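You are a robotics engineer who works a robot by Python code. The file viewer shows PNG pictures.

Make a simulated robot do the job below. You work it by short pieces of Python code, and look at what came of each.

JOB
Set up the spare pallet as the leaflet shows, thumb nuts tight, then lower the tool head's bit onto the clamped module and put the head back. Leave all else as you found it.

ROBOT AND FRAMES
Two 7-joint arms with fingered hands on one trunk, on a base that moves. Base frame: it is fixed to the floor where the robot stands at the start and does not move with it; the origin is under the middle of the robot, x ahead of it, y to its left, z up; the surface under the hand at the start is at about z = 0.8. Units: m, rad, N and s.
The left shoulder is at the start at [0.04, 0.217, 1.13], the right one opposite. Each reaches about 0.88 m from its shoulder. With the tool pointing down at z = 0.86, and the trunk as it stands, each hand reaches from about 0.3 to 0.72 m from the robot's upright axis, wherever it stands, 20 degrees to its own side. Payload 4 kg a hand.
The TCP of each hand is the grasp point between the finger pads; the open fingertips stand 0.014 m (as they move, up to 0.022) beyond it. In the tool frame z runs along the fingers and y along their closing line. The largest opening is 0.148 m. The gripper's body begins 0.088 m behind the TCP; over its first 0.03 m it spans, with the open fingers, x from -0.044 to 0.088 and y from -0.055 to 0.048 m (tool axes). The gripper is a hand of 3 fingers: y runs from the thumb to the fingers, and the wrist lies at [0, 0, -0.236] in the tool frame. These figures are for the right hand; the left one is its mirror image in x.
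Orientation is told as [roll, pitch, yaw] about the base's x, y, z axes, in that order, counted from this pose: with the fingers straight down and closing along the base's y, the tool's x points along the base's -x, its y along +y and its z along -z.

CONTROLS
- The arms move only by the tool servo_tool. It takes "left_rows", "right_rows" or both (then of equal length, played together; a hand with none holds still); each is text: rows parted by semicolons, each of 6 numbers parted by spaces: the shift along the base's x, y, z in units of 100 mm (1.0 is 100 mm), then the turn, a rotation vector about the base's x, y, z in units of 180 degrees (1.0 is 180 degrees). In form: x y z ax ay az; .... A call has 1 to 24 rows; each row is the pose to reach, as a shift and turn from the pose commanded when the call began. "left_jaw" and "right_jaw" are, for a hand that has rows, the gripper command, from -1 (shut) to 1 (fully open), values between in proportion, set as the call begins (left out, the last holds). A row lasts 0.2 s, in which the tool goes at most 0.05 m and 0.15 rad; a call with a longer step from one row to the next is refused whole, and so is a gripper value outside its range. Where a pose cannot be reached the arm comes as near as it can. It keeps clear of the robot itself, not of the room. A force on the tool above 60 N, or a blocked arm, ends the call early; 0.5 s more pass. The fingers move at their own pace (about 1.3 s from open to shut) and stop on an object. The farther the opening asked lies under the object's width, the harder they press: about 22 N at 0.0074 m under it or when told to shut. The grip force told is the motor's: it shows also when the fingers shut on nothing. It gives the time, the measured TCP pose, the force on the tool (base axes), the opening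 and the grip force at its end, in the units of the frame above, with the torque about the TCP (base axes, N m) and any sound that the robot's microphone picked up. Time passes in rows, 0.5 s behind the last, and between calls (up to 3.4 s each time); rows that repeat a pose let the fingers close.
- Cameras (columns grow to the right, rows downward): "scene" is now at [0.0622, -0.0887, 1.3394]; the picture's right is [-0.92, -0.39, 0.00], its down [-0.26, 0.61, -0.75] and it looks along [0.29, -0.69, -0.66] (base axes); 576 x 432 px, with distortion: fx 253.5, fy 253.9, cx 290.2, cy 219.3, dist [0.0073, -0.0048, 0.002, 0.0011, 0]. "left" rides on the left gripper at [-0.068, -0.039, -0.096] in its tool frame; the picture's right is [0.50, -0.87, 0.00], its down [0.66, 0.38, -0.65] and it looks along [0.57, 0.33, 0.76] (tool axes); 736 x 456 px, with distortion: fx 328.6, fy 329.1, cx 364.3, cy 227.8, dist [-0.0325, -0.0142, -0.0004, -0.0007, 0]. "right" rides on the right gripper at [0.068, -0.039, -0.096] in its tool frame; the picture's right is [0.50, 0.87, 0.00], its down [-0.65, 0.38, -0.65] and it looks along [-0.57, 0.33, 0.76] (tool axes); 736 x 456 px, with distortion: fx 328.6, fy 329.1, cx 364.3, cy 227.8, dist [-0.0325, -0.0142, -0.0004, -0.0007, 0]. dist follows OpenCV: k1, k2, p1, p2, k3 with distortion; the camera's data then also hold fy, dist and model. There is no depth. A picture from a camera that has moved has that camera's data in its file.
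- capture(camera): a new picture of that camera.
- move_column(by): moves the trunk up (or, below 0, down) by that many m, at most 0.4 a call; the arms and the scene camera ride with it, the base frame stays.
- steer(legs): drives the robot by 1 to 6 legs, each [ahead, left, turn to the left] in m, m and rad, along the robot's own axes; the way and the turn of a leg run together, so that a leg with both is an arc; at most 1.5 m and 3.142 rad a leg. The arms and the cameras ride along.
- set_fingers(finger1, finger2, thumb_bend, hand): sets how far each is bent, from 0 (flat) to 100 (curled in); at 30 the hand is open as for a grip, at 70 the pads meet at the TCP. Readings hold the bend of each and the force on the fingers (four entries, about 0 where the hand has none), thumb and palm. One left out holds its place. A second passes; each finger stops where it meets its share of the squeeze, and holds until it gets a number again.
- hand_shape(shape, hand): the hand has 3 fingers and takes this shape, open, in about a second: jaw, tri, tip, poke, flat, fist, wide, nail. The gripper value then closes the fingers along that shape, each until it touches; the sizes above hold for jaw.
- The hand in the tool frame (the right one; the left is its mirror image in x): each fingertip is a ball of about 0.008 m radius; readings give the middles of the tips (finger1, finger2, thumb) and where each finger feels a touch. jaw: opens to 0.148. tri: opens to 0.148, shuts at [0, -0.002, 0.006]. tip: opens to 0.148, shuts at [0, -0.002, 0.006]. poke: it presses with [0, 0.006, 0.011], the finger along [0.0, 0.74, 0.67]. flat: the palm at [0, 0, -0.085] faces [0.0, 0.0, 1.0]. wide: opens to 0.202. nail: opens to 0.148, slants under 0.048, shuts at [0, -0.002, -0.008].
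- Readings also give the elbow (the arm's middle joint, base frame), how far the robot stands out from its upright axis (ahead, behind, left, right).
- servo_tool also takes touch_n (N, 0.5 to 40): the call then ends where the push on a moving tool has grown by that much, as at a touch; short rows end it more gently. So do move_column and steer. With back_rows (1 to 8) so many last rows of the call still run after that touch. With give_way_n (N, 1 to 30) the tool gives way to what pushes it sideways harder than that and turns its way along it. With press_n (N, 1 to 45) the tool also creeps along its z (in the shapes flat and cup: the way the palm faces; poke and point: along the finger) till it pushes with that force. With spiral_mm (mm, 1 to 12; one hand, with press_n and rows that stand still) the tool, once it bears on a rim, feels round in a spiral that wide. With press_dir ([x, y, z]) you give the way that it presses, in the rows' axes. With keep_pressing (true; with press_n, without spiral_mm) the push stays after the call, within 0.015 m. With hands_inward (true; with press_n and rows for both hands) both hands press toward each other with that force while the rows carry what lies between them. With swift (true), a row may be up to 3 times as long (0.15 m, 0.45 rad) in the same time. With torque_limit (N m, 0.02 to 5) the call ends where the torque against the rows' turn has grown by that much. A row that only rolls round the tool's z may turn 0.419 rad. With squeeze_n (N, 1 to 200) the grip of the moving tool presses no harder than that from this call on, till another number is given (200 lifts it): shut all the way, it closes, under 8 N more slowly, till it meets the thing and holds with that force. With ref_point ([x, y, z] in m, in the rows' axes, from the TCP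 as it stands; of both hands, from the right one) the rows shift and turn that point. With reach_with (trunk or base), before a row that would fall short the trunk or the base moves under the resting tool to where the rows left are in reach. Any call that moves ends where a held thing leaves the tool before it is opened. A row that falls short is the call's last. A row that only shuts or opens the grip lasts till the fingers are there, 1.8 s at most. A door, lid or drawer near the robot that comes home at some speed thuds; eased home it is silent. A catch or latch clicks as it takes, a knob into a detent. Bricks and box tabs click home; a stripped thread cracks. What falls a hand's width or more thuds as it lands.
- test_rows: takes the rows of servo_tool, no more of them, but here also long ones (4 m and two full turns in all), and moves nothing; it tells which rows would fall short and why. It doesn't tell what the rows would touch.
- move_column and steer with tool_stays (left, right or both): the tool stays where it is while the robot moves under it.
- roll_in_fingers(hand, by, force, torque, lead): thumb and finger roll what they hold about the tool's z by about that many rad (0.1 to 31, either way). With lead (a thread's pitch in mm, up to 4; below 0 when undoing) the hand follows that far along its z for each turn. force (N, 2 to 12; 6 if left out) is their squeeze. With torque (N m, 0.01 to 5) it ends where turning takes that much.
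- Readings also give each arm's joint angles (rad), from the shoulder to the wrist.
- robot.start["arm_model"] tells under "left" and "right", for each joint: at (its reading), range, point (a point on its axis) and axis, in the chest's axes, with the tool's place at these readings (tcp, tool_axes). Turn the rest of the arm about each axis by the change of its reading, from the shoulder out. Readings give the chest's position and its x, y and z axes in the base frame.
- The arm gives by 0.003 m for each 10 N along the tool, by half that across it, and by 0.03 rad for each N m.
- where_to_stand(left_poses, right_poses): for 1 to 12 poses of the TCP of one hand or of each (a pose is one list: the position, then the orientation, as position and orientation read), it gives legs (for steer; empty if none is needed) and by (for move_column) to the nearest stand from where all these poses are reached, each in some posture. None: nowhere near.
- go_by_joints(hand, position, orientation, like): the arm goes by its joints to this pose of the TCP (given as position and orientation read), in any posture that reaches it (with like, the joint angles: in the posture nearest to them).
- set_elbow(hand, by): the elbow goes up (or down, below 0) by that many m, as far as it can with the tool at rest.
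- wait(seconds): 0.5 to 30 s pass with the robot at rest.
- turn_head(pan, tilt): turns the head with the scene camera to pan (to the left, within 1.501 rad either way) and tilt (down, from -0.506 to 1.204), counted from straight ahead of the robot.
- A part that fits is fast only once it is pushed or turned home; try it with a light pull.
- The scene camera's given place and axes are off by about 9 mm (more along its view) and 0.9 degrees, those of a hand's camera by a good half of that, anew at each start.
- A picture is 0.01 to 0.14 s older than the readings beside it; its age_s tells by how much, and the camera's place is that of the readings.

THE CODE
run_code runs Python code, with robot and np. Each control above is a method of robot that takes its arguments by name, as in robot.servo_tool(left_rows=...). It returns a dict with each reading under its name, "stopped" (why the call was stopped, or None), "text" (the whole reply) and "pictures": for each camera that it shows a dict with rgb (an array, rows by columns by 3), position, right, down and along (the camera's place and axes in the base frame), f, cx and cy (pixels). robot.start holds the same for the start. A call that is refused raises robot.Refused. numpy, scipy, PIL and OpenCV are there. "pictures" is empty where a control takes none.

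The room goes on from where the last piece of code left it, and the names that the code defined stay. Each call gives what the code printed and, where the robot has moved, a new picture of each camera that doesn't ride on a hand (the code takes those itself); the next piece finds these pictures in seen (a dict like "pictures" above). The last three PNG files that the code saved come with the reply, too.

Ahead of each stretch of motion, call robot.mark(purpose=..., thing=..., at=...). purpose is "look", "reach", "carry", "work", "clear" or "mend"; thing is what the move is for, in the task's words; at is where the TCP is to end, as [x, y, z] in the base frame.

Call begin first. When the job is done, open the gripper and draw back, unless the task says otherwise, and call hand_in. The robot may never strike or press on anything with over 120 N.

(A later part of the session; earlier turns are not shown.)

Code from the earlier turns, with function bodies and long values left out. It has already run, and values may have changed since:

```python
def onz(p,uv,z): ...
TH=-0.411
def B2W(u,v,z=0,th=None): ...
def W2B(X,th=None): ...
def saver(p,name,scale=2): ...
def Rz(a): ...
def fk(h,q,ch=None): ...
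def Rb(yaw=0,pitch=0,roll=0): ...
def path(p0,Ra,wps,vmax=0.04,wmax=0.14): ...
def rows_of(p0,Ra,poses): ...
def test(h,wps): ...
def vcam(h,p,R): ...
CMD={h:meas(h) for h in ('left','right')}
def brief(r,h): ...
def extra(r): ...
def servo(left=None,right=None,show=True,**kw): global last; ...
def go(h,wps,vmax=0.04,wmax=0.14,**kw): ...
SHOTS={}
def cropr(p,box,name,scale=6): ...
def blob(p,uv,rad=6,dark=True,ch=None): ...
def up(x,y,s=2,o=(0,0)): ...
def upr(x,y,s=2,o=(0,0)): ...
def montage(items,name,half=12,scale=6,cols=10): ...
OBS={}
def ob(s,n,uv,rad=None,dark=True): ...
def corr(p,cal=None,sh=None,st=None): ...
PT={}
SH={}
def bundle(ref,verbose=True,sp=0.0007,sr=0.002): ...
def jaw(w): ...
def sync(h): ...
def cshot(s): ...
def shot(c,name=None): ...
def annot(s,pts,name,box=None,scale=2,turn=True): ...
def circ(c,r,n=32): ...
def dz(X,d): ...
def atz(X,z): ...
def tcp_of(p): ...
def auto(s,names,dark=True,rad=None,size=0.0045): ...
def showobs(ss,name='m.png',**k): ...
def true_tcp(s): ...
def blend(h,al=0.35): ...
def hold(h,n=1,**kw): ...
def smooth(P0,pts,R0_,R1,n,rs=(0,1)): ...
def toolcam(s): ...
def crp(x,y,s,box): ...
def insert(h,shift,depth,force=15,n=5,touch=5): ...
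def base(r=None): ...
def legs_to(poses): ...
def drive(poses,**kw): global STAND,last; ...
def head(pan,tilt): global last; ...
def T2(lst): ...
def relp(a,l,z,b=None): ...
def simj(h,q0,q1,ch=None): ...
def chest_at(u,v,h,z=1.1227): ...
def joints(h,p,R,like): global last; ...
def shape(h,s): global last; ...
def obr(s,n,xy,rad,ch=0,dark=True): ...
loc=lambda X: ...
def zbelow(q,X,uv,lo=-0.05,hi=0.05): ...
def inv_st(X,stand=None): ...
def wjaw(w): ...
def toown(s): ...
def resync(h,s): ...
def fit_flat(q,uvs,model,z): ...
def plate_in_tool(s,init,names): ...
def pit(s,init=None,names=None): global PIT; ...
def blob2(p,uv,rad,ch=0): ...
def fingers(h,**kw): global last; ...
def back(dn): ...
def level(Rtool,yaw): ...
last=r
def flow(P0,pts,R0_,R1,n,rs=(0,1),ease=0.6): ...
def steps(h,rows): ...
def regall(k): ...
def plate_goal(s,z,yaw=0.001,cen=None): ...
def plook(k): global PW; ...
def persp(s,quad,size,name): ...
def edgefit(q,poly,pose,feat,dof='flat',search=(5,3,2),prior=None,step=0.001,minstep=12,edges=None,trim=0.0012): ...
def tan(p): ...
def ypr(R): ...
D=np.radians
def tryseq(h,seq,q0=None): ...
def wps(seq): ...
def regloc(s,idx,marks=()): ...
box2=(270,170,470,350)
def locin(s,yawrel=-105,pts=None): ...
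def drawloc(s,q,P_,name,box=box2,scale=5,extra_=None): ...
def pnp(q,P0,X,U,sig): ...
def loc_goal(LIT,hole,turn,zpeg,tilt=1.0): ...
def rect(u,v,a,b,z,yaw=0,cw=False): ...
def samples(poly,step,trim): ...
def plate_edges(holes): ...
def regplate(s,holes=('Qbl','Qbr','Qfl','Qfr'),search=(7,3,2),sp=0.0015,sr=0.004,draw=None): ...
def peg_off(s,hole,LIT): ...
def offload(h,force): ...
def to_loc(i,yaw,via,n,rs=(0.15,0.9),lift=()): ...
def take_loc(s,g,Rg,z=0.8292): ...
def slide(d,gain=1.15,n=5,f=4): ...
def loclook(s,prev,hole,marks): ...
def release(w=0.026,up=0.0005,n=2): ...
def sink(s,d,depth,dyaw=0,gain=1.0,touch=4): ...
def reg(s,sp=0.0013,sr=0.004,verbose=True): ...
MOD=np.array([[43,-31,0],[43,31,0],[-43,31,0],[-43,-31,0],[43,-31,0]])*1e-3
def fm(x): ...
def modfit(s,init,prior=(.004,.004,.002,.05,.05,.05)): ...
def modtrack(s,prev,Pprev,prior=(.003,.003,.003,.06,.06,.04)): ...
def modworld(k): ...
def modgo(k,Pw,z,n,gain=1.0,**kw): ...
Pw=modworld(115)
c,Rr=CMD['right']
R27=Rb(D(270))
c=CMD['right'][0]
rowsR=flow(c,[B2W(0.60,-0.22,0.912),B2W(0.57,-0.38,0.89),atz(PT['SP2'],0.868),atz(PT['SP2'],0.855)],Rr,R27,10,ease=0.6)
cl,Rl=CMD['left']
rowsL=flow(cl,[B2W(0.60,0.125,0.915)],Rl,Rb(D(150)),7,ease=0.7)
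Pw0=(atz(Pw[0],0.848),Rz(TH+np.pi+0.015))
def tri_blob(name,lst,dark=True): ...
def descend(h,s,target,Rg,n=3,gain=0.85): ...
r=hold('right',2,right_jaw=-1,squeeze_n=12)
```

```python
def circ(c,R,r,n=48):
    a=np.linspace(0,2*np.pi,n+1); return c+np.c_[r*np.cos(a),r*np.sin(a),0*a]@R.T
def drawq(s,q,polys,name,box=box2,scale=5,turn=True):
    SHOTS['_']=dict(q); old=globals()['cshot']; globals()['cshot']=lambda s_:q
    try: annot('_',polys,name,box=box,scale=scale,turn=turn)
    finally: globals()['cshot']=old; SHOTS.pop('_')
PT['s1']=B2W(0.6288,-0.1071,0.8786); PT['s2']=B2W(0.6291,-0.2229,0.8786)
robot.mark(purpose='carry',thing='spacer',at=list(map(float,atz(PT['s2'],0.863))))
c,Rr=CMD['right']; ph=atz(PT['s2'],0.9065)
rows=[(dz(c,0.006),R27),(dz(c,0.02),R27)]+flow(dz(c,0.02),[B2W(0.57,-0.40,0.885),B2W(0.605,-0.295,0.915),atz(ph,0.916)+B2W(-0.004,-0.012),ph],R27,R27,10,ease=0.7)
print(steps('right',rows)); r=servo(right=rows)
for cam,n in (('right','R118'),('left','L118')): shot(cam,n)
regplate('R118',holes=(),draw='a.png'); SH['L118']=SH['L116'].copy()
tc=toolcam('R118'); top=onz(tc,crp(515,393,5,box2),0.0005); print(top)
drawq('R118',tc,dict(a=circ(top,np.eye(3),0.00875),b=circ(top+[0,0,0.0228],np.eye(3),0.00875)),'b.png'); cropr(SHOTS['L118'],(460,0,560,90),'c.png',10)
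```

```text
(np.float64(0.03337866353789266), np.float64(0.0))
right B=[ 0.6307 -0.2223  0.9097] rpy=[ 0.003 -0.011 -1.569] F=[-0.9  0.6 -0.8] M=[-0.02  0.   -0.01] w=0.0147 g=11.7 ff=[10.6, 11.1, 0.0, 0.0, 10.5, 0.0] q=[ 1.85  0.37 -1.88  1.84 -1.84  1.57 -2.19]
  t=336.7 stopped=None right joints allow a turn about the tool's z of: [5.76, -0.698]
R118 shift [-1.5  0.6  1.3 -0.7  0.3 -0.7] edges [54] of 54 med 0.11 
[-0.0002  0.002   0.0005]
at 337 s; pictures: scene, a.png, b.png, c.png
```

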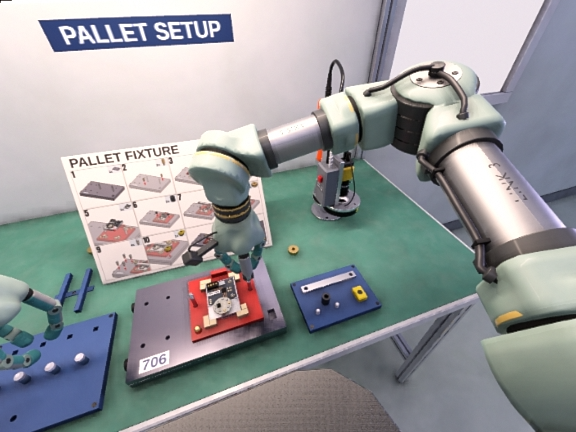

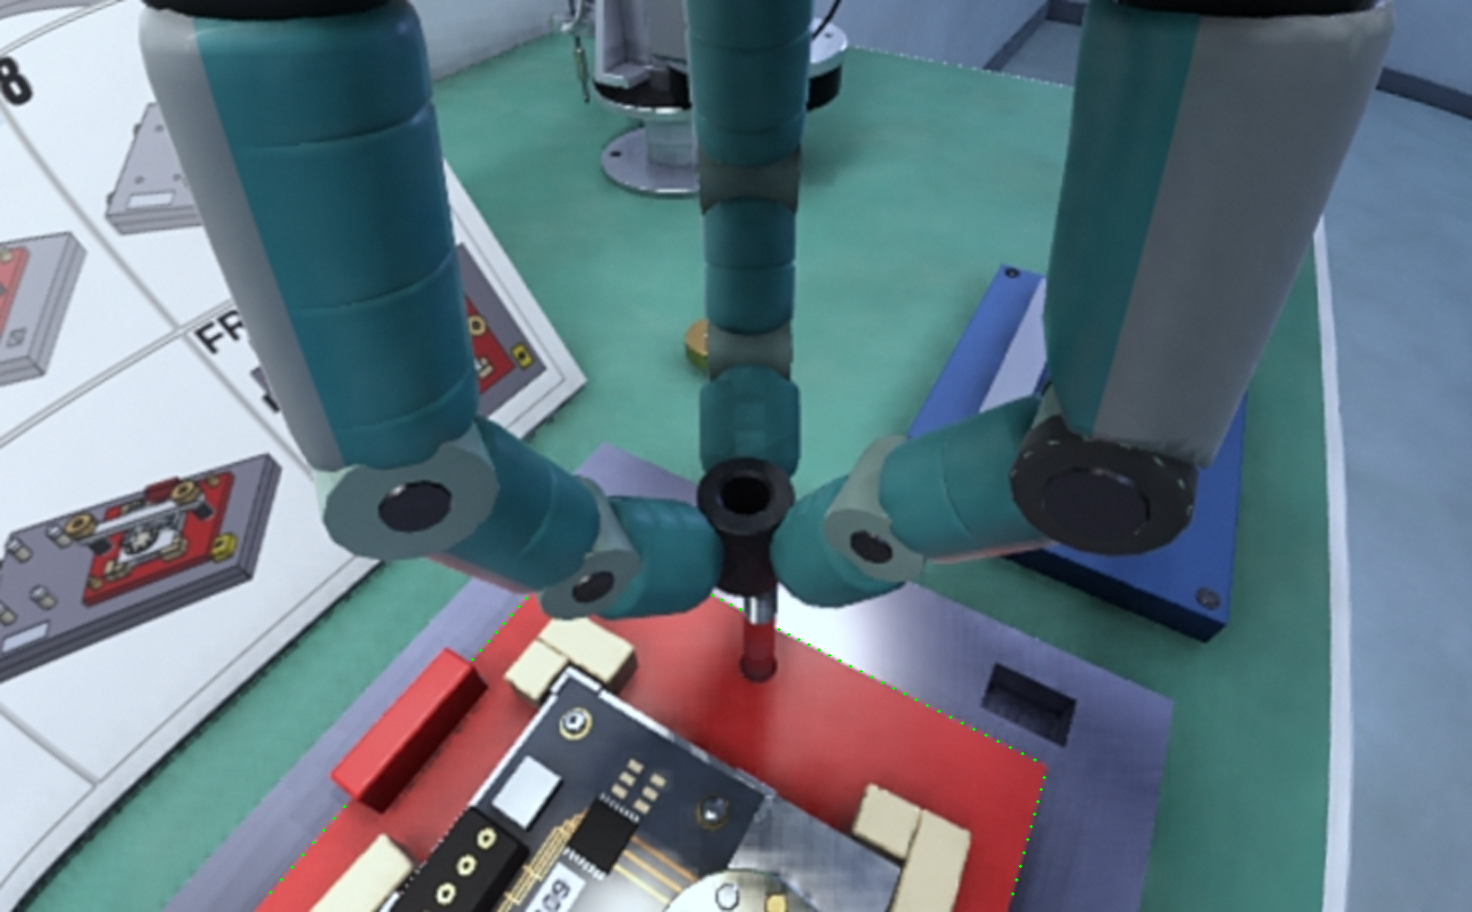

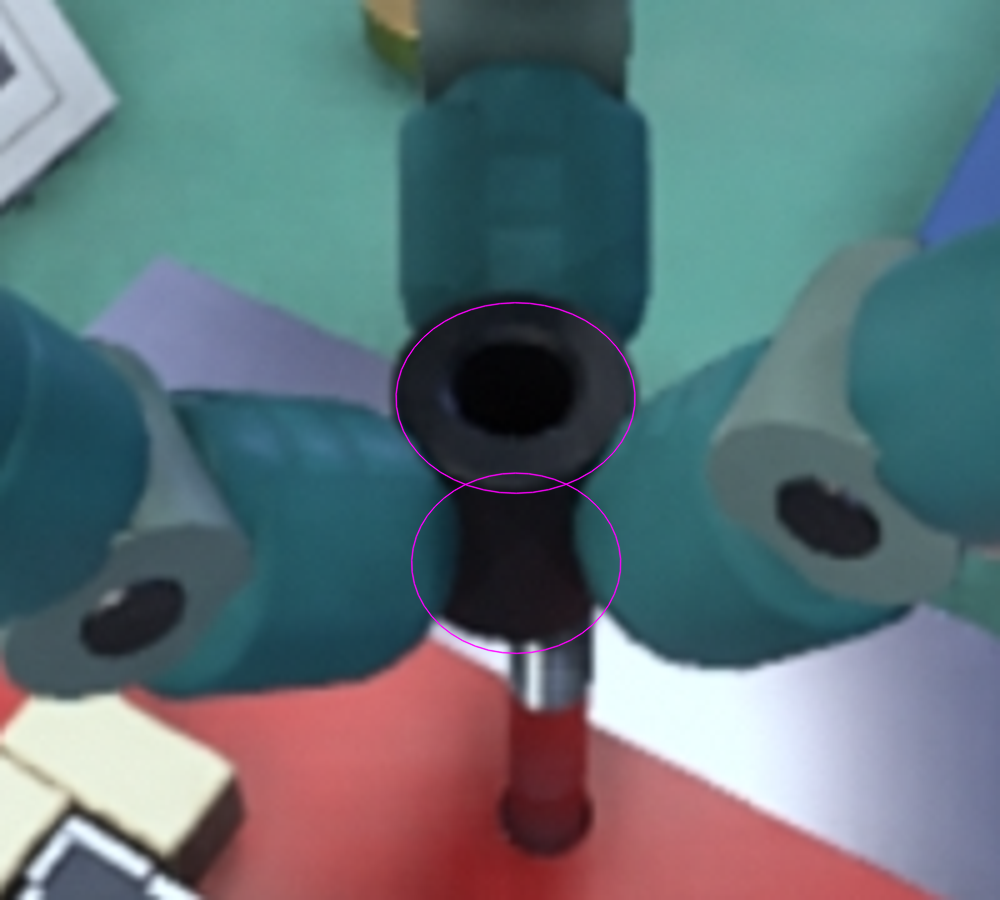

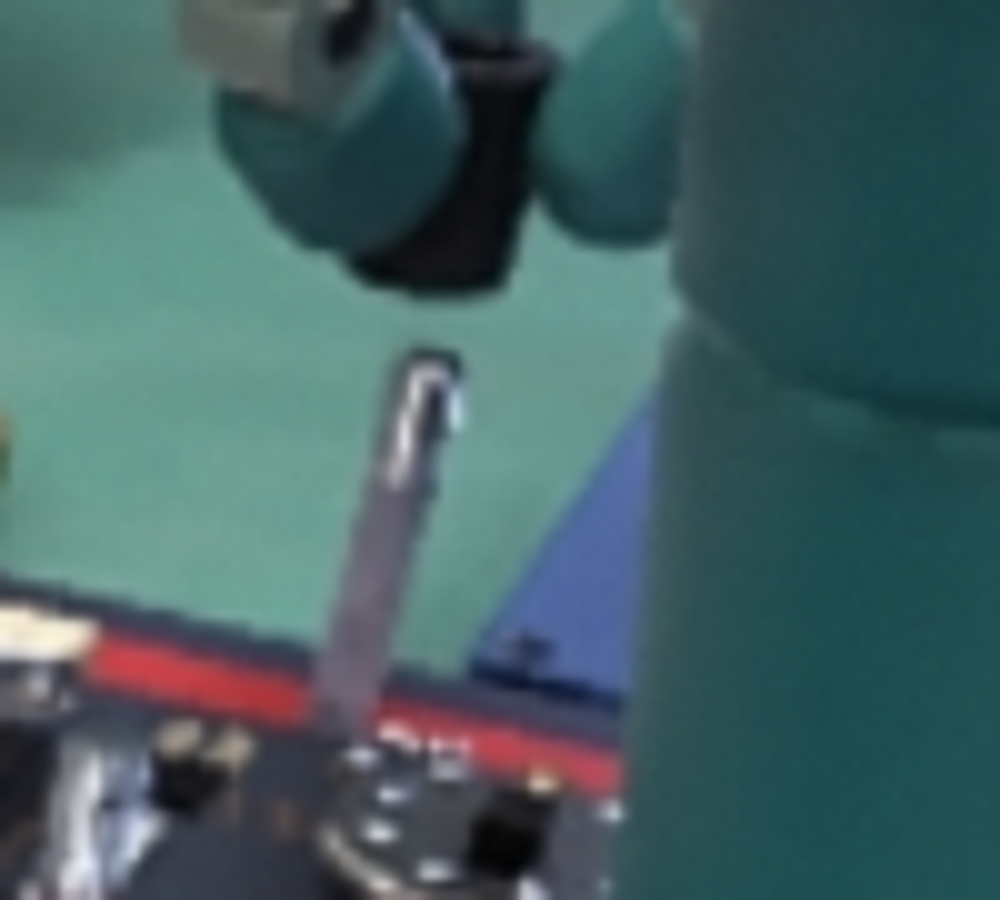

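```python
auto('R118',['RbR'],rad=5); ob('R118','RfL',upr(1207,598),10,False); OBS[('R118','RfL')]=upr(1207.5,598); regplate('R118',holes=()); regplate('L118',holes=())
bl=(460,0,560,90)
X,e=T2([('R118',crp(515,388,5,box2)),('L118',crp(478,54,10,bl))]); a,Ra=true_tcp('R118'); print(W2B(X),e,'in tool',Ra.T@(X-a),'tcp',W2B(a))
for L in (0.021,):
    polys=dict(a=circ(X,Ra,0.009),b=circ(X+Ra[:,2]*L,Ra,0.009),s=circ(PT['s2'],np.eye(3),0.004),s0=circ(atz(PT['s2'],0.838),np.eye(3),0.004),s1=circ(atz(PT['s2'],0.865),np.eye(3),0.004))
    annot('R118',polys,'a.png',box=box2,scale=5); annot('L118',polys,'b.png',box=bl,scale=10)
```

```text
R118 shift [-1.7  0.4  1.2  1.1 -2.3  1.4] edges [54] of 54 med 0.18 {'RbR': [-0.1, -0.2], 'RfL': [0.4, 0.4]}
L118 shift [ 0.8 -1.2  0.5  4.  -2.1  1.8] edges [81] of 82 med 0.12 
[ 0.632  -0.2223  0.9099] [array([0.7, 0.4]), array([-0.2, -0.1])] in tool [-0.      0.0021 -0.0004] tcp [ 0.6299 -0.2222  0.9095]
at 337 s; pictures: a.png, b.png
```

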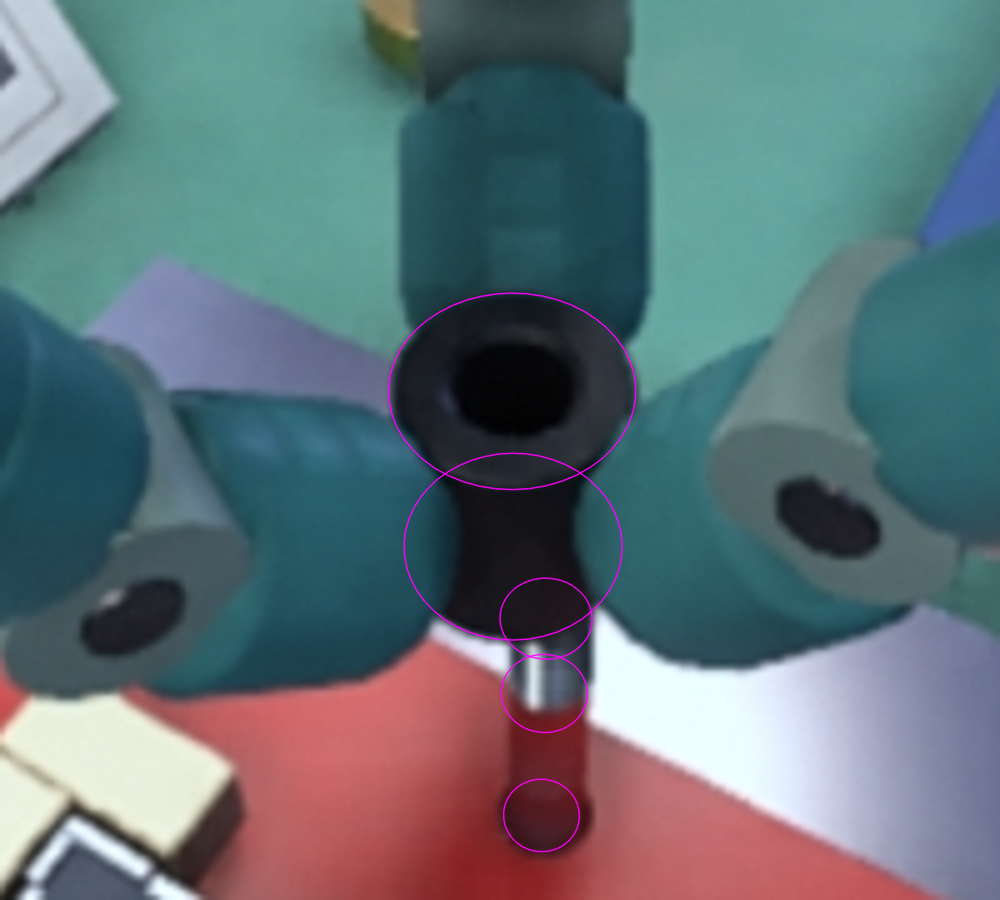

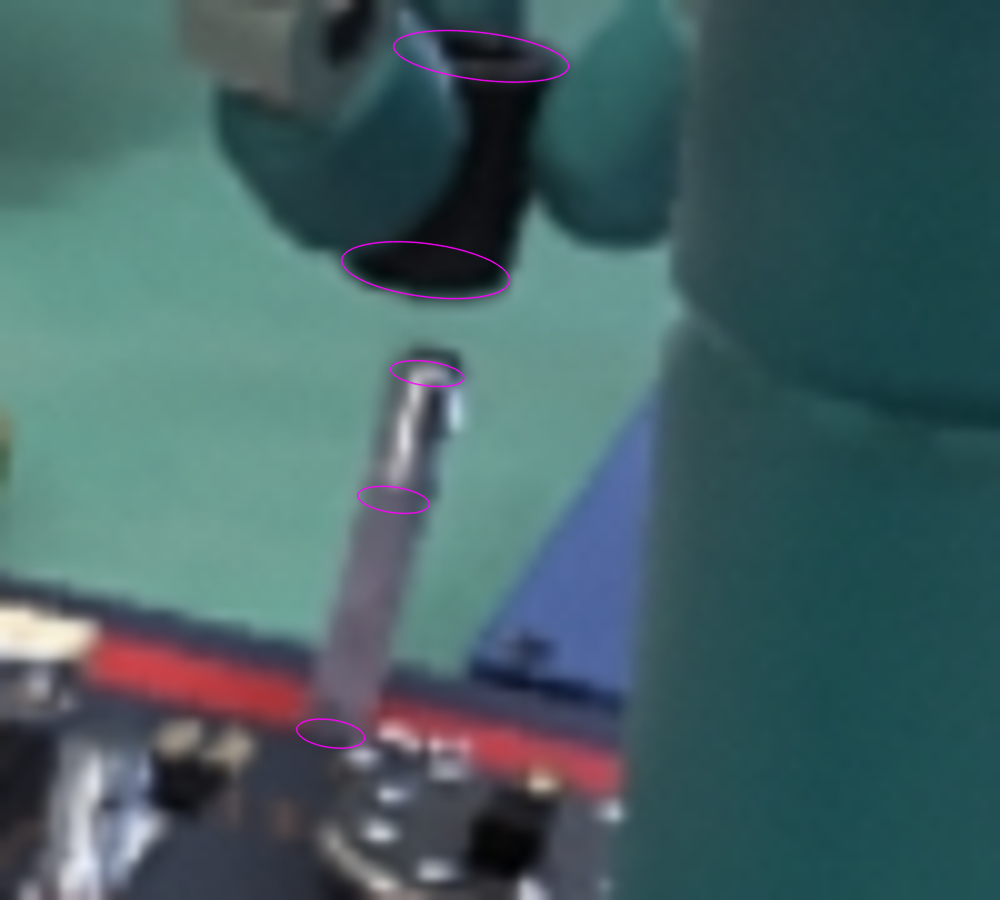

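```python
PT['s2']=B2W(0.6287,-0.2230,0.880); PT['s1']=B2W(0.6286,-0.1071,0.880)
def thread(h,s,off,zs,Rg=None,touch=5,gain=0.9):
    resync(h,s); c,Rr=CMD[h]; p1=c-gain*np.r_[off[:2],0]; Rg=Rr if Rg is None else Rg
    return servo(**{h:[(dz(p1,-z),Rg) for z in zs]},touch_n=touch)
off=X+Ra[:,2]*0.021-PT['s2']; print(W2B(off))
r=thread('right','R118',off,[0.002,0.006,0.009,0.012,0.017,0.022,0.027,0.032,0.037,0.042,0.046,0.049,0.052],R27); print(r['right_fingertips'])
for cam,n in (('right','R119'),('left','L119')): shot(cam,n)
regplate('R119',holes=()); print(W2B(true_tcp('R119')[0])); cropr(SHOTS['R119'],box2,'a.png',5); cropr(SHOTS['L119'],bl,'b.png',10)
```

```text
[0.0034 0.0006 0.0089]
right B=[ 0.6278 -0.2226  0.8585] rpy=[-0.002  0.    -1.571] F=[ 0.9 -3.8  2.5] M=[-0.04 -0.01 -0.01] w=0.0153 g=12.0 ff=[10.1, 12.8, 0.1, 0.1, 9.9, 0.0] q=[ 1.75  0.36 -1.92  1.85 -1.92  1.49 -2.13]
  t=340.1 stopped=stopped in row 13 (right hand): the force on the tool changed by as much as was asked; the commanded pose now lies on the row's line, as far along as the tool got right joints allow a turn about the tool's z of: [5.76, -0.873] | stopped in row 13 (right hand): the force on the tool changed by as much as was asked; the commanded pose now lies on the row's line, as far along as the tool got
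[[0.0119, 0.0087, 0.0048], [-0.013, 0.0075, 0.0048], [0.0007, -0.0132, 0.005]]
R119 shift [-1.4  0.7 -1.4 -0.5  0.5 -0.3] edges [41] of 42 med 0.16 
[ 0.6275 -0.223   0.858 ]
at 340 s; pictures: scene, a.png, b.png
```

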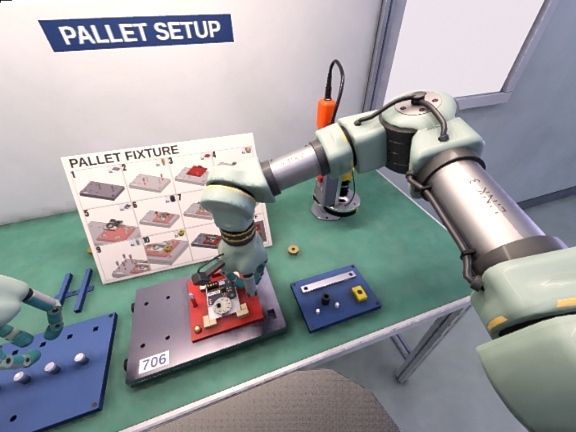

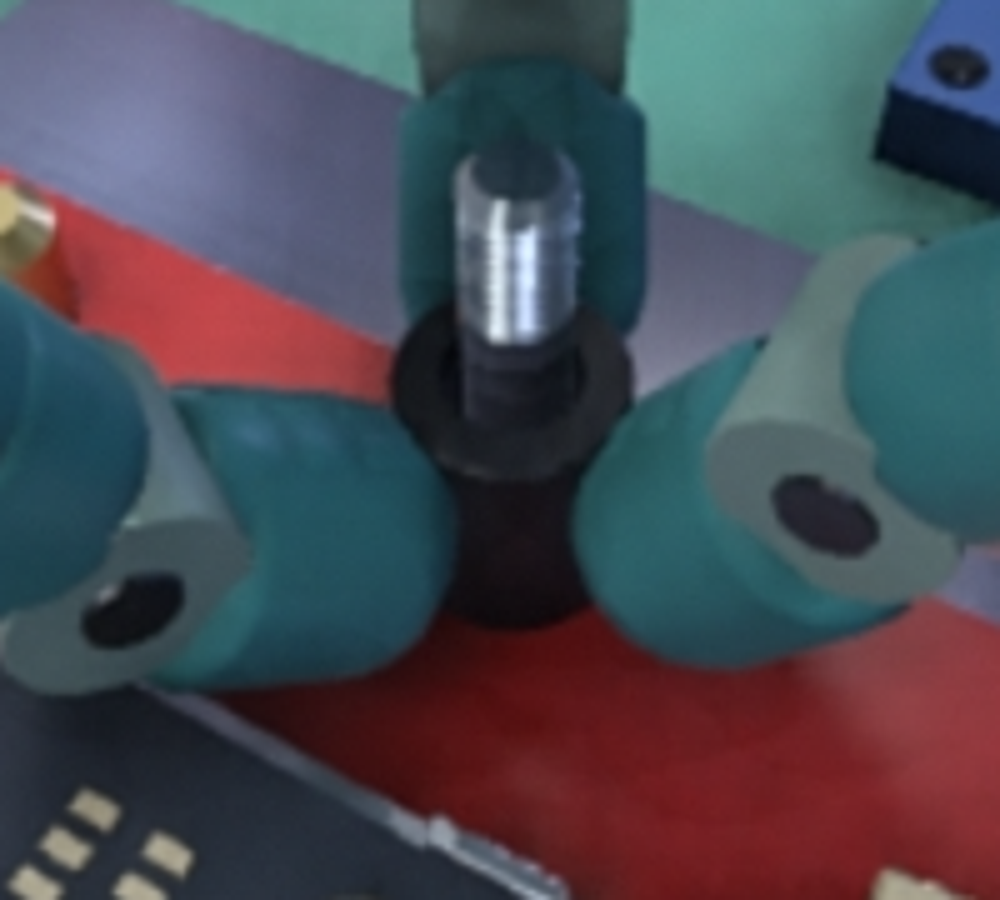

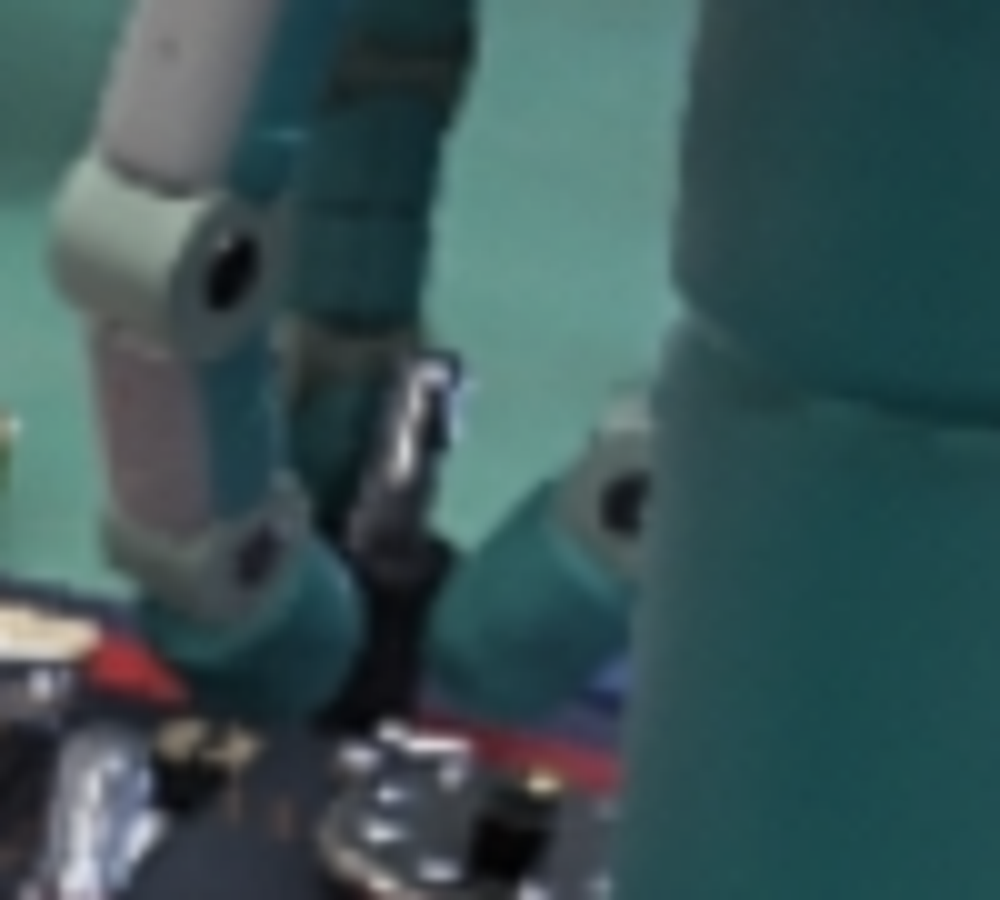

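```python
def letgo(h,s,thing,w,rise=(0.001,0.002)):
    resync(h,s); c,Rr=CMD[h]; robot.mark(purpose='clear',thing=thing,at=list(map(float,dz(c,0.04))))
    return servo(**{h:[(dz(c,z),Rr) for z in rise],h+'_jaw':wjaw(w) if last[h+'_shape']=='wide' else jaw(w)},show=False)
letgo('right','R119','spacer',0.027)
robot.mark(purpose='reach',thing='spacer',at=list(map(float,atz(PT['SP1'],0.837))))
c,Rr=CMD['right']; off_t=R27@np.array([0.0003,0.0016,0]); g=PT['SP1']-off_t
rows=[(dz(c,0.012),R27),(dz(c,0.032),R27)]+flow(dz(c,0.032),[B2W(0.62,-0.245,0.905),B2W(0.575,-0.335,0.89),atz(g,0.868),atz(g,0.855)],R27,R27,9,ease=0.5)
print(steps('right',rows)); r=servo(right=rows)
for cam,n in (('right','R120'),('left','L120')): shot(cam,n)
auto('R120',['SP1'],rad=14); auto('R120',['RbR'],rad=6); reg('R120'); annot('R120',{n:PT[n] for n in ['SP1','RbR','RbL','bL','TG','N2']},'a.png'); cropr(SHOTS['L120'],bl,'b.png',10); print(W2B(true_tcp('R120')[0]-g))
```

```text
(np.float64(0.027948404166719124), np.float64(0.0013168096128189134))
right B=[ 0.5575 -0.375   0.8544] rpy=[-0.002  0.002 -1.569] F=[-0.5 -0.4 -0.2] M=[-0.01  0.02  0.01] w=0.0282 g=0.0 ff=[0.1, 0.0, 0.1, 0.0, 0.0, 0.1] q=[ 1.83  0.82 -2.03  2.25 -2.03  1.48 -2.18]
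  t=343.9 stopped=None right joints allow a turn about the tool's z of: [5.934, -0.873]
R120 shift [-1.  -1.2 -0.9  3.5  0.4  1.6] res {'SP1': [-0.1, 0.2], 'RbR': [11.4, -4.1]} tcp [ 0.5579 -0.3752  0.8535]
[ 0.0016 -0.0007  0.0173]
at 344 s; pictures: scene, a.png, b.png
```

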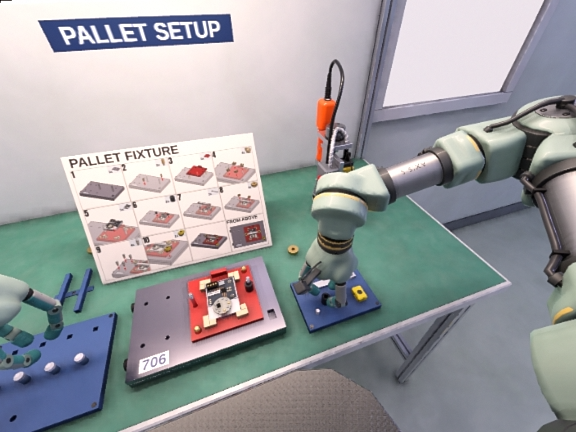

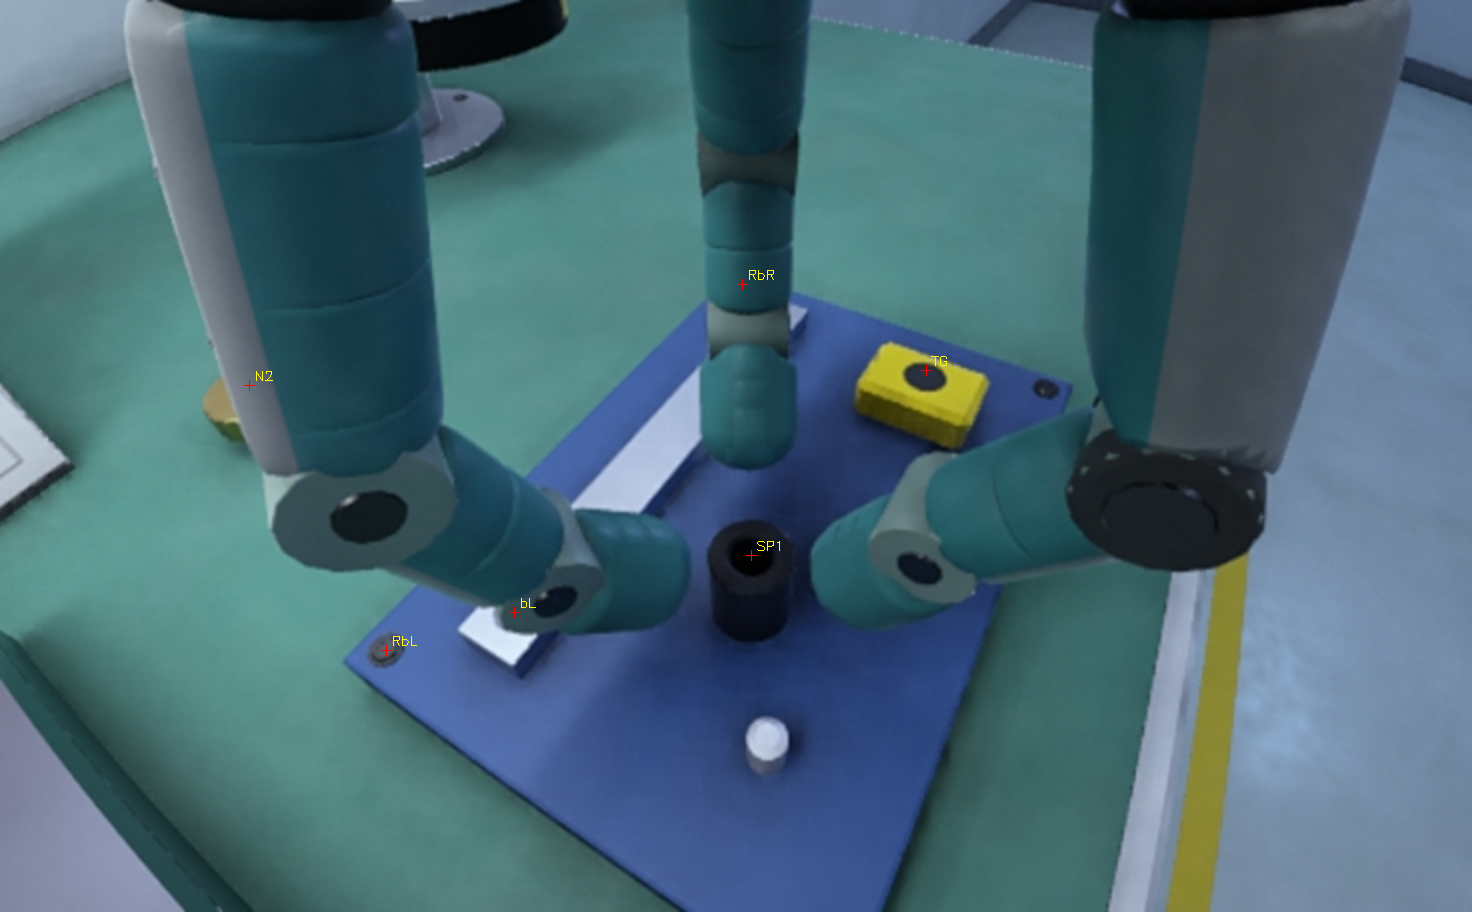

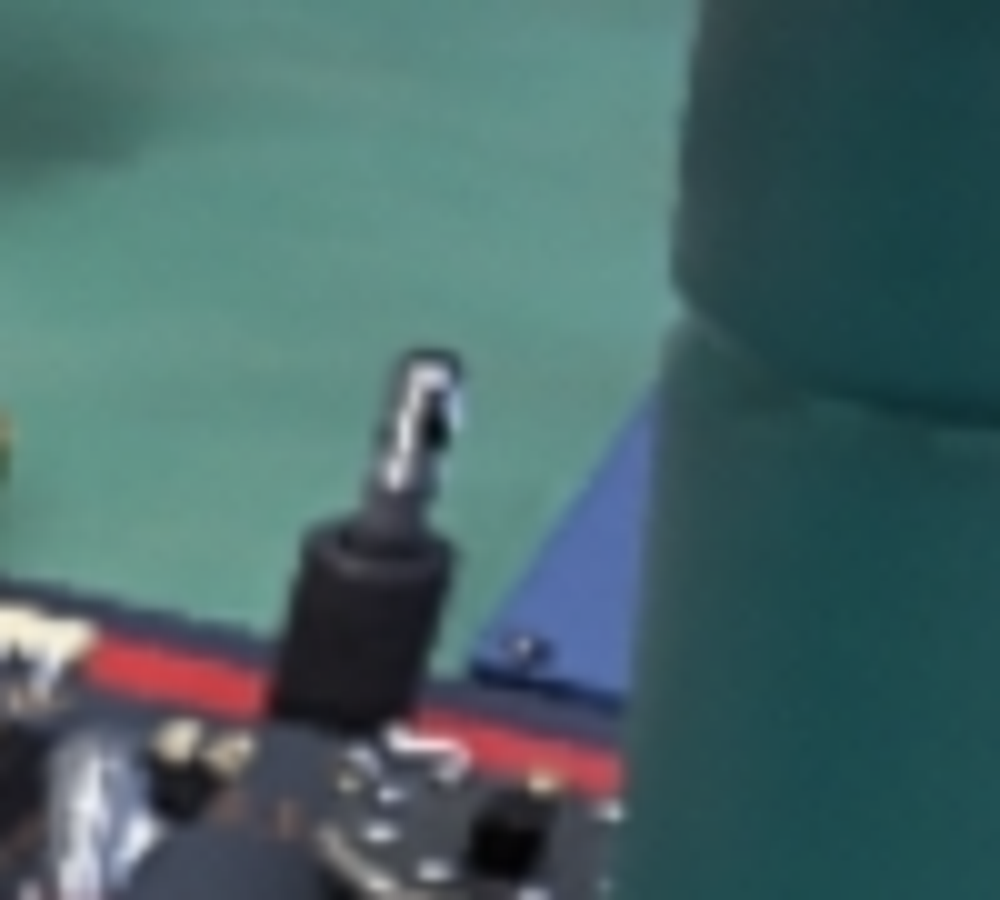

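```python
OBS.pop(('R120','RbR')); ob('R120','RbL',upr(386,651),12); ob('R120','RfR',upr(1045,389),9); reg('R120')
r=descend('right','R120',atz(g,0.8365),R27)
r=hold('right',2,right_jaw=-1,squeeze_n=12); print(r['right_fingertips'],r.get('right_touch'))
if min(r['right_finger forces'][i] for i in (0,1,4))>3:
    robot.mark(purpose='carry',thing='spacer',at=list(map(float,atz(PT['s1'],0.859))))
    c,Rr=CMD['right']; ph=atz(PT['s1'],0.906)-off_t
    rows=[(dz(c,0.006),R27),(dz(c,0.02),R27)]+flow(dz(c,0.02),[B2W(0.56,-0.36,0.882),B2W(0.58,-0.28,0.912),B2W(0.605,-0.17,0.917),atz(ph,0.916)+B2W(-0.005,-0.012),ph],R27,R27,13,ease=0.7)
    print(steps('right',rows)); r=servo(right=rows)
    for cam,n in (('right','R121'),('left','L121')): shot(cam,n)
    regplate('R121',holes=(),draw='a.png'); SH['L121']=SH['L118'].copy(); regplate('L121',holes=())
    a,Ra=true_tcp('R121'); X=a+Ra@np.array([0,0.0019,-0.0003]); print(W2B(X+Ra[:,2]*0.021-PT['s1']))
    polys=dict(a=circ(X,Ra,0.009),b=circ(X+Ra[:,2]*0.021,Ra,0.009),s=circ(PT['s1'],np.eye(3),0.003),s0=circ(atz(PT['s1'],0.838),np.eye(3),0.004),s1=circ(atz(PT['s1'],0.865),np.eye(3),0.004))
    bl1=(420,25,520,130); annot('R121',polys,'b.png',box=box2,scale=5); annot('L121',polys,'c.png',box=bl1,scale=9)
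```

```text
R120 shift [-1.1 -0.8 -0.2 -0.1 -0.7 -3.2] res {'SP1': [-0.0, -0.1], 'RbL': [-0.0, 0.2], 'RfR': [-0.0, -0.1]} tcp [ 0.5577 -0.3748  0.8543]
right B=[ 0.5568 -0.3729  0.8373] rpy=[ 0.005 -0.002 -1.569] F=[-0.1 -0.5 -0.9] M=[-0.03  0.02  0.02] w=0.0282 g=0.1 ff=[0.0, 0.0, 0.0, 0.0, 0.0, 0.0] q=[ 1.79  0.82 -2.05  2.25 -2.09  1.46 -2.14]
  t=344.9 stopped=None right joints allow a turn about the tool's z of: [5.76, -1.047]
right B=[ 0.5568 -0.3729  0.8373] rpy=[ 0.005 -0.001 -1.569] F=[0.6 0.1 0.9] M=[0.01 0.02 0.06] w=0.0140 g=11.9 ff=[10.5, 10.3, 0.0, 0.0, 10.4, 0.1] q=[ 1.79  0.82 -2.05  2.25 -2.09  1.46 -2.14]
  t=346.4 stopped=None right joints allow a turn about the tool's z of: [5.76, -1.047]
[[0.0134, 0.0083, 0.0065], [-0.0121, 0.006, 0.0044], [-0.0006, -0.0136, 0.0062]] [[0.0085, 0.0049, 0.0059], [-0.007, 0.0044, 0.005], [0.0014, -0.0078, 0.0046]]
(np.float64(0.03107287144544779), np.float64(0.0))
right B=[ 0.6242 -0.1062  0.9051] rpy=[ 0.004 -0.004 -1.569] F=[ 0.3 -0.5  0.7] M=[-0.02  0.02  0.01] w=0.0140 g=12.1 ff=[10.7, 10.0, 0.1, 0.0, 10.0, 0.0] q=[ 1.81  0.07 -1.82  1.64 -1.82  1.58 -2.1 ]
  t=349.9 stopped=None right joints allow a turn about the tool's z of: [5.585, -0.873]
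R121 shift [-2.2  1.3 -1.   3.3 -0.7 -1.2] edges [92] of 92 med 0.14 
L121 shift [ 0.3 -0.9  0.6  1.9 -1.   1.1] edges [69] of 72 med 0.11 
[-0.0041  0.0015  0.0046]
at 350 s; pictures: scene, a.png, b.png, c.png
```

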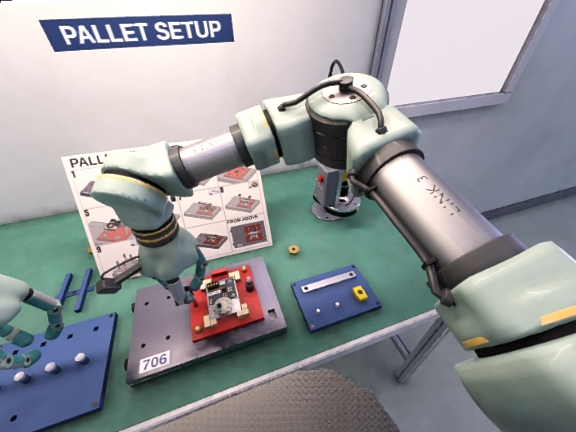

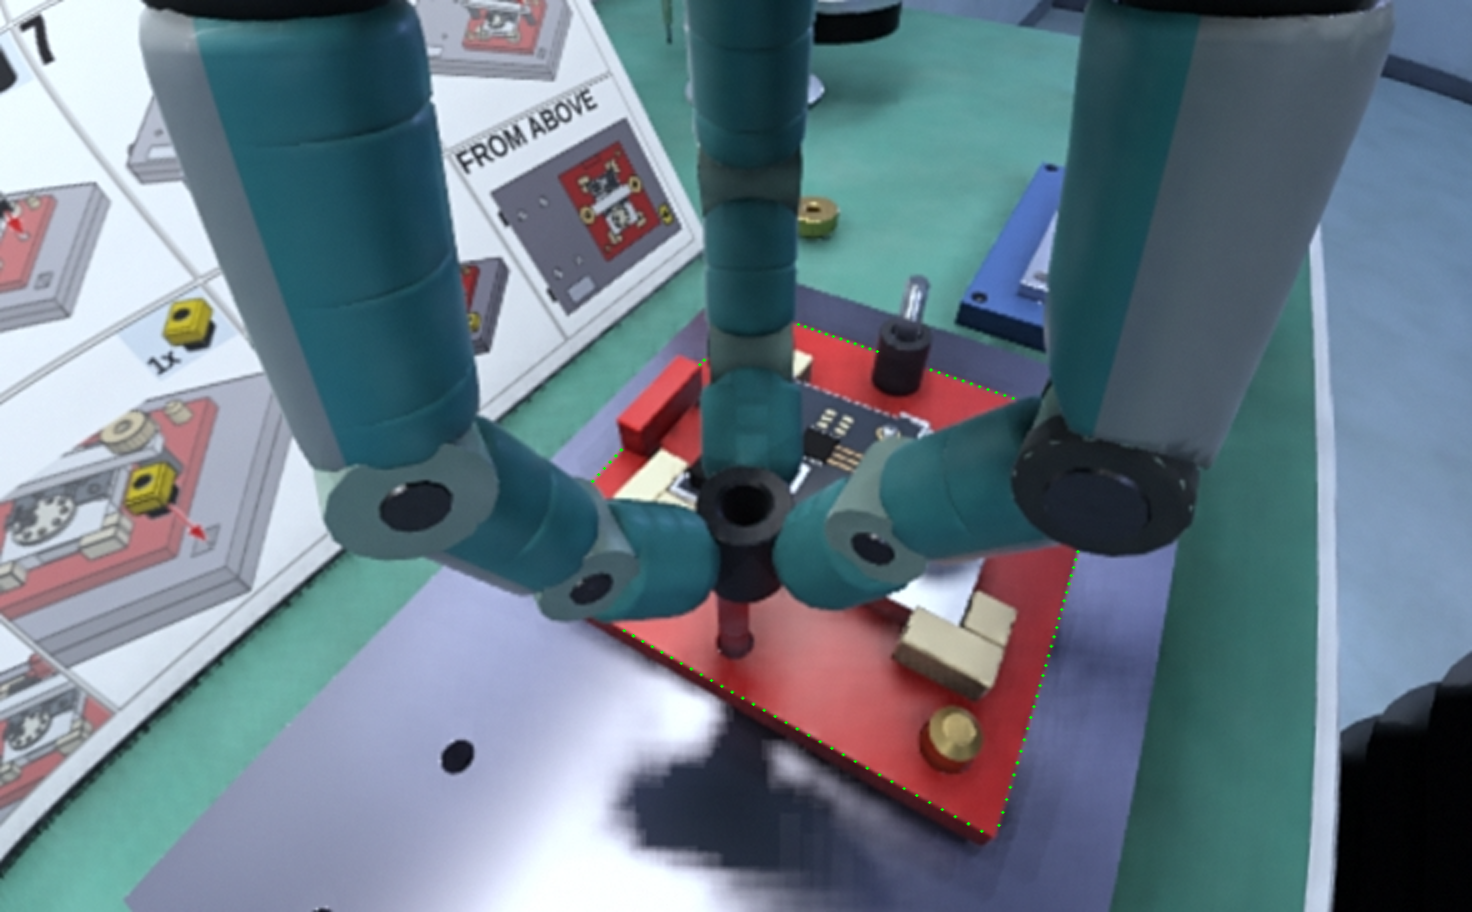

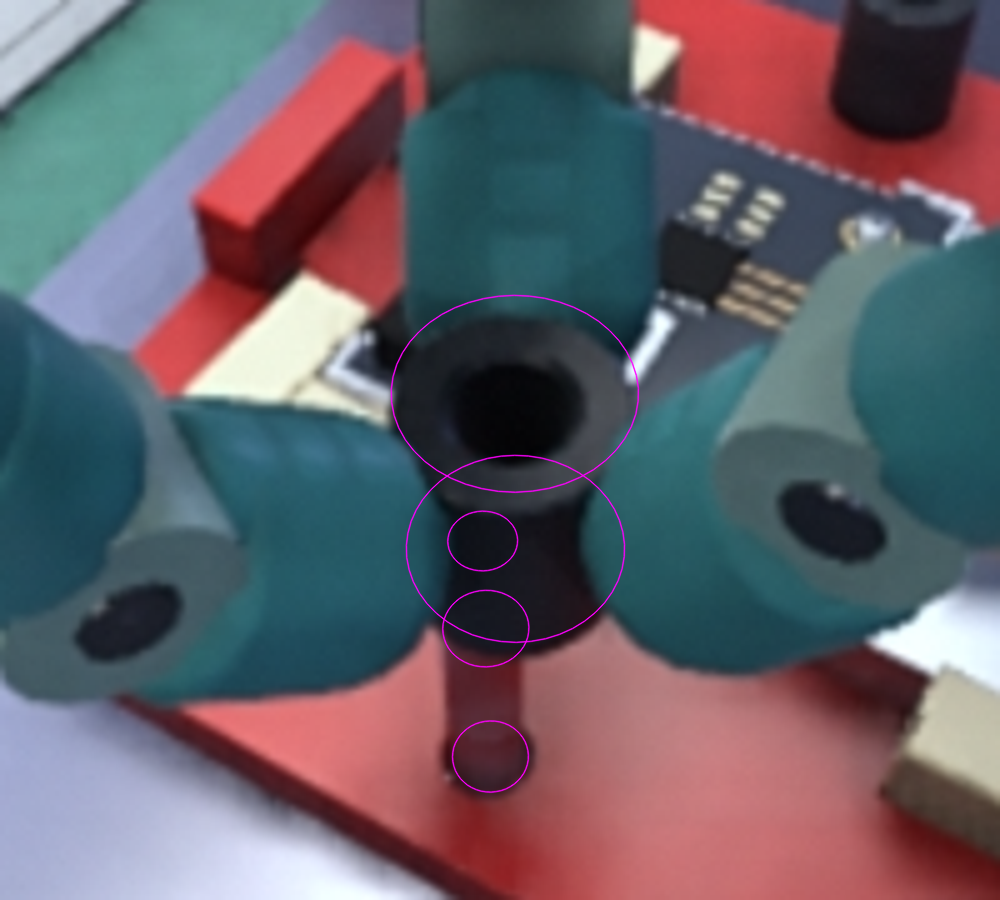

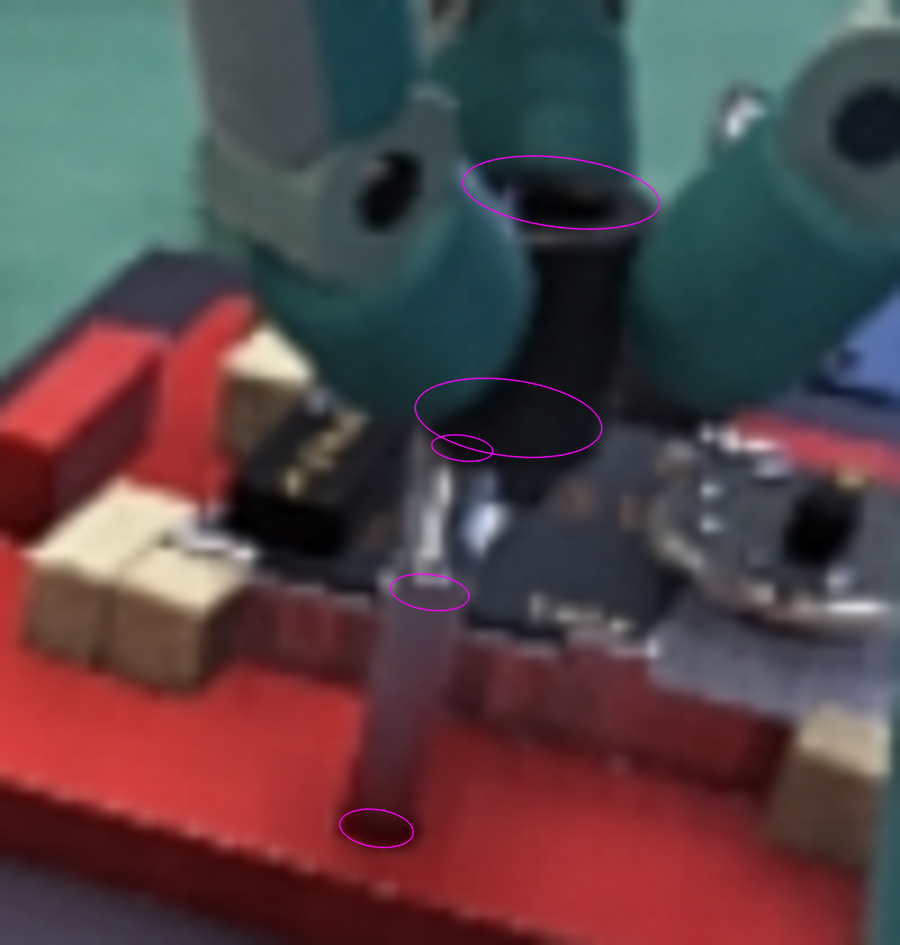

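```python
X,e=T2([('R121',crp(518,413,5,box2)),('L121',crp(562,206,9,bl1))]); a,Ra=true_tcp('R121'); SPT=Ra.T@(X-a); print(SPT,e)
def correct(h,s,off,dzz=0,k=0.55,Rg=None):
    c0=CMD[h][0]; resync(h,s); c,Rr=CMD[h]; lag=(c0-c)*np.array([1,1,0]); lag=lag if np.linalg.norm(lag)<0.007 else 0*lag
    p1=c-np.r_[off[:2],0]-k*lag; print('lag',np.round(W2B(lag)*1000,1)); return dz(p1,dzz),(Rr if Rg is None else Rg)
off=X+Ra[:,2]*0.021-PT['s1']; print(W2B(off))
p1,Rg=correct('right','R121',off,-0.001,0.45,R27)
r=servo(right=[(dz(p1,0.001),Rg),(p1,Rg)])
for cam,n in (('right','R122'),('left','L122')): shot(cam,n)
regplate('R122',holes=()); SH['L122']=SH['L121'].copy()
a,Ra=true_tcp('R122'); X=a+Ra@SPT; off=X+Ra[:,2]*0.021-PT['s1']; print(W2B(off))
polys=dict(a=circ(X,Ra,0.009),b=circ(X+Ra[:,2]*0.021,Ra,0.009),s=circ(PT['s1'],np.eye(3),0.003),s0=circ(atz(PT['s1'],0.838),np.eye(3),0.004),s1=circ(atz(PT['s1'],0.865),np.eye(3),0.004))
annot('R122',polys,'b.png',box=box2,scale=5); annot('L122',polys,'c.png',box=bl1,scale=9)
```

```text
[0.0012 0.001  0.0005] [array([0.4, 0.2]), array([-0.2, -0.1])]
[-0.005   0.0027  0.0037]
lag [ 4.4 -1.7  0. ]
right B=[ 0.6277 -0.1069  0.9066] rpy=[ 0.005 -0.002 -1.569] F=[ 0.  -0.5  0. ] M=[-0.04  0.    0.  ] w=0.0140 g=11.8 ff=[10.7, 9.9, 0.0, 0.0, 10.1, 0.0] q=[ 1.81  0.07 -1.83  1.62 -1.82  1.58 -2.11]
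  t=350.5 stopped=None right joints allow a turn about the tool's z of: [5.585, -0.873]
R122 shift [-2.3  0.7  0.8  1.9  0.7 -0.4] edges [91] of 91 med 0.13 
[-0.0016  0.0018  0.0043]
at 350 s; pictures: scene, b.png, c.png
```

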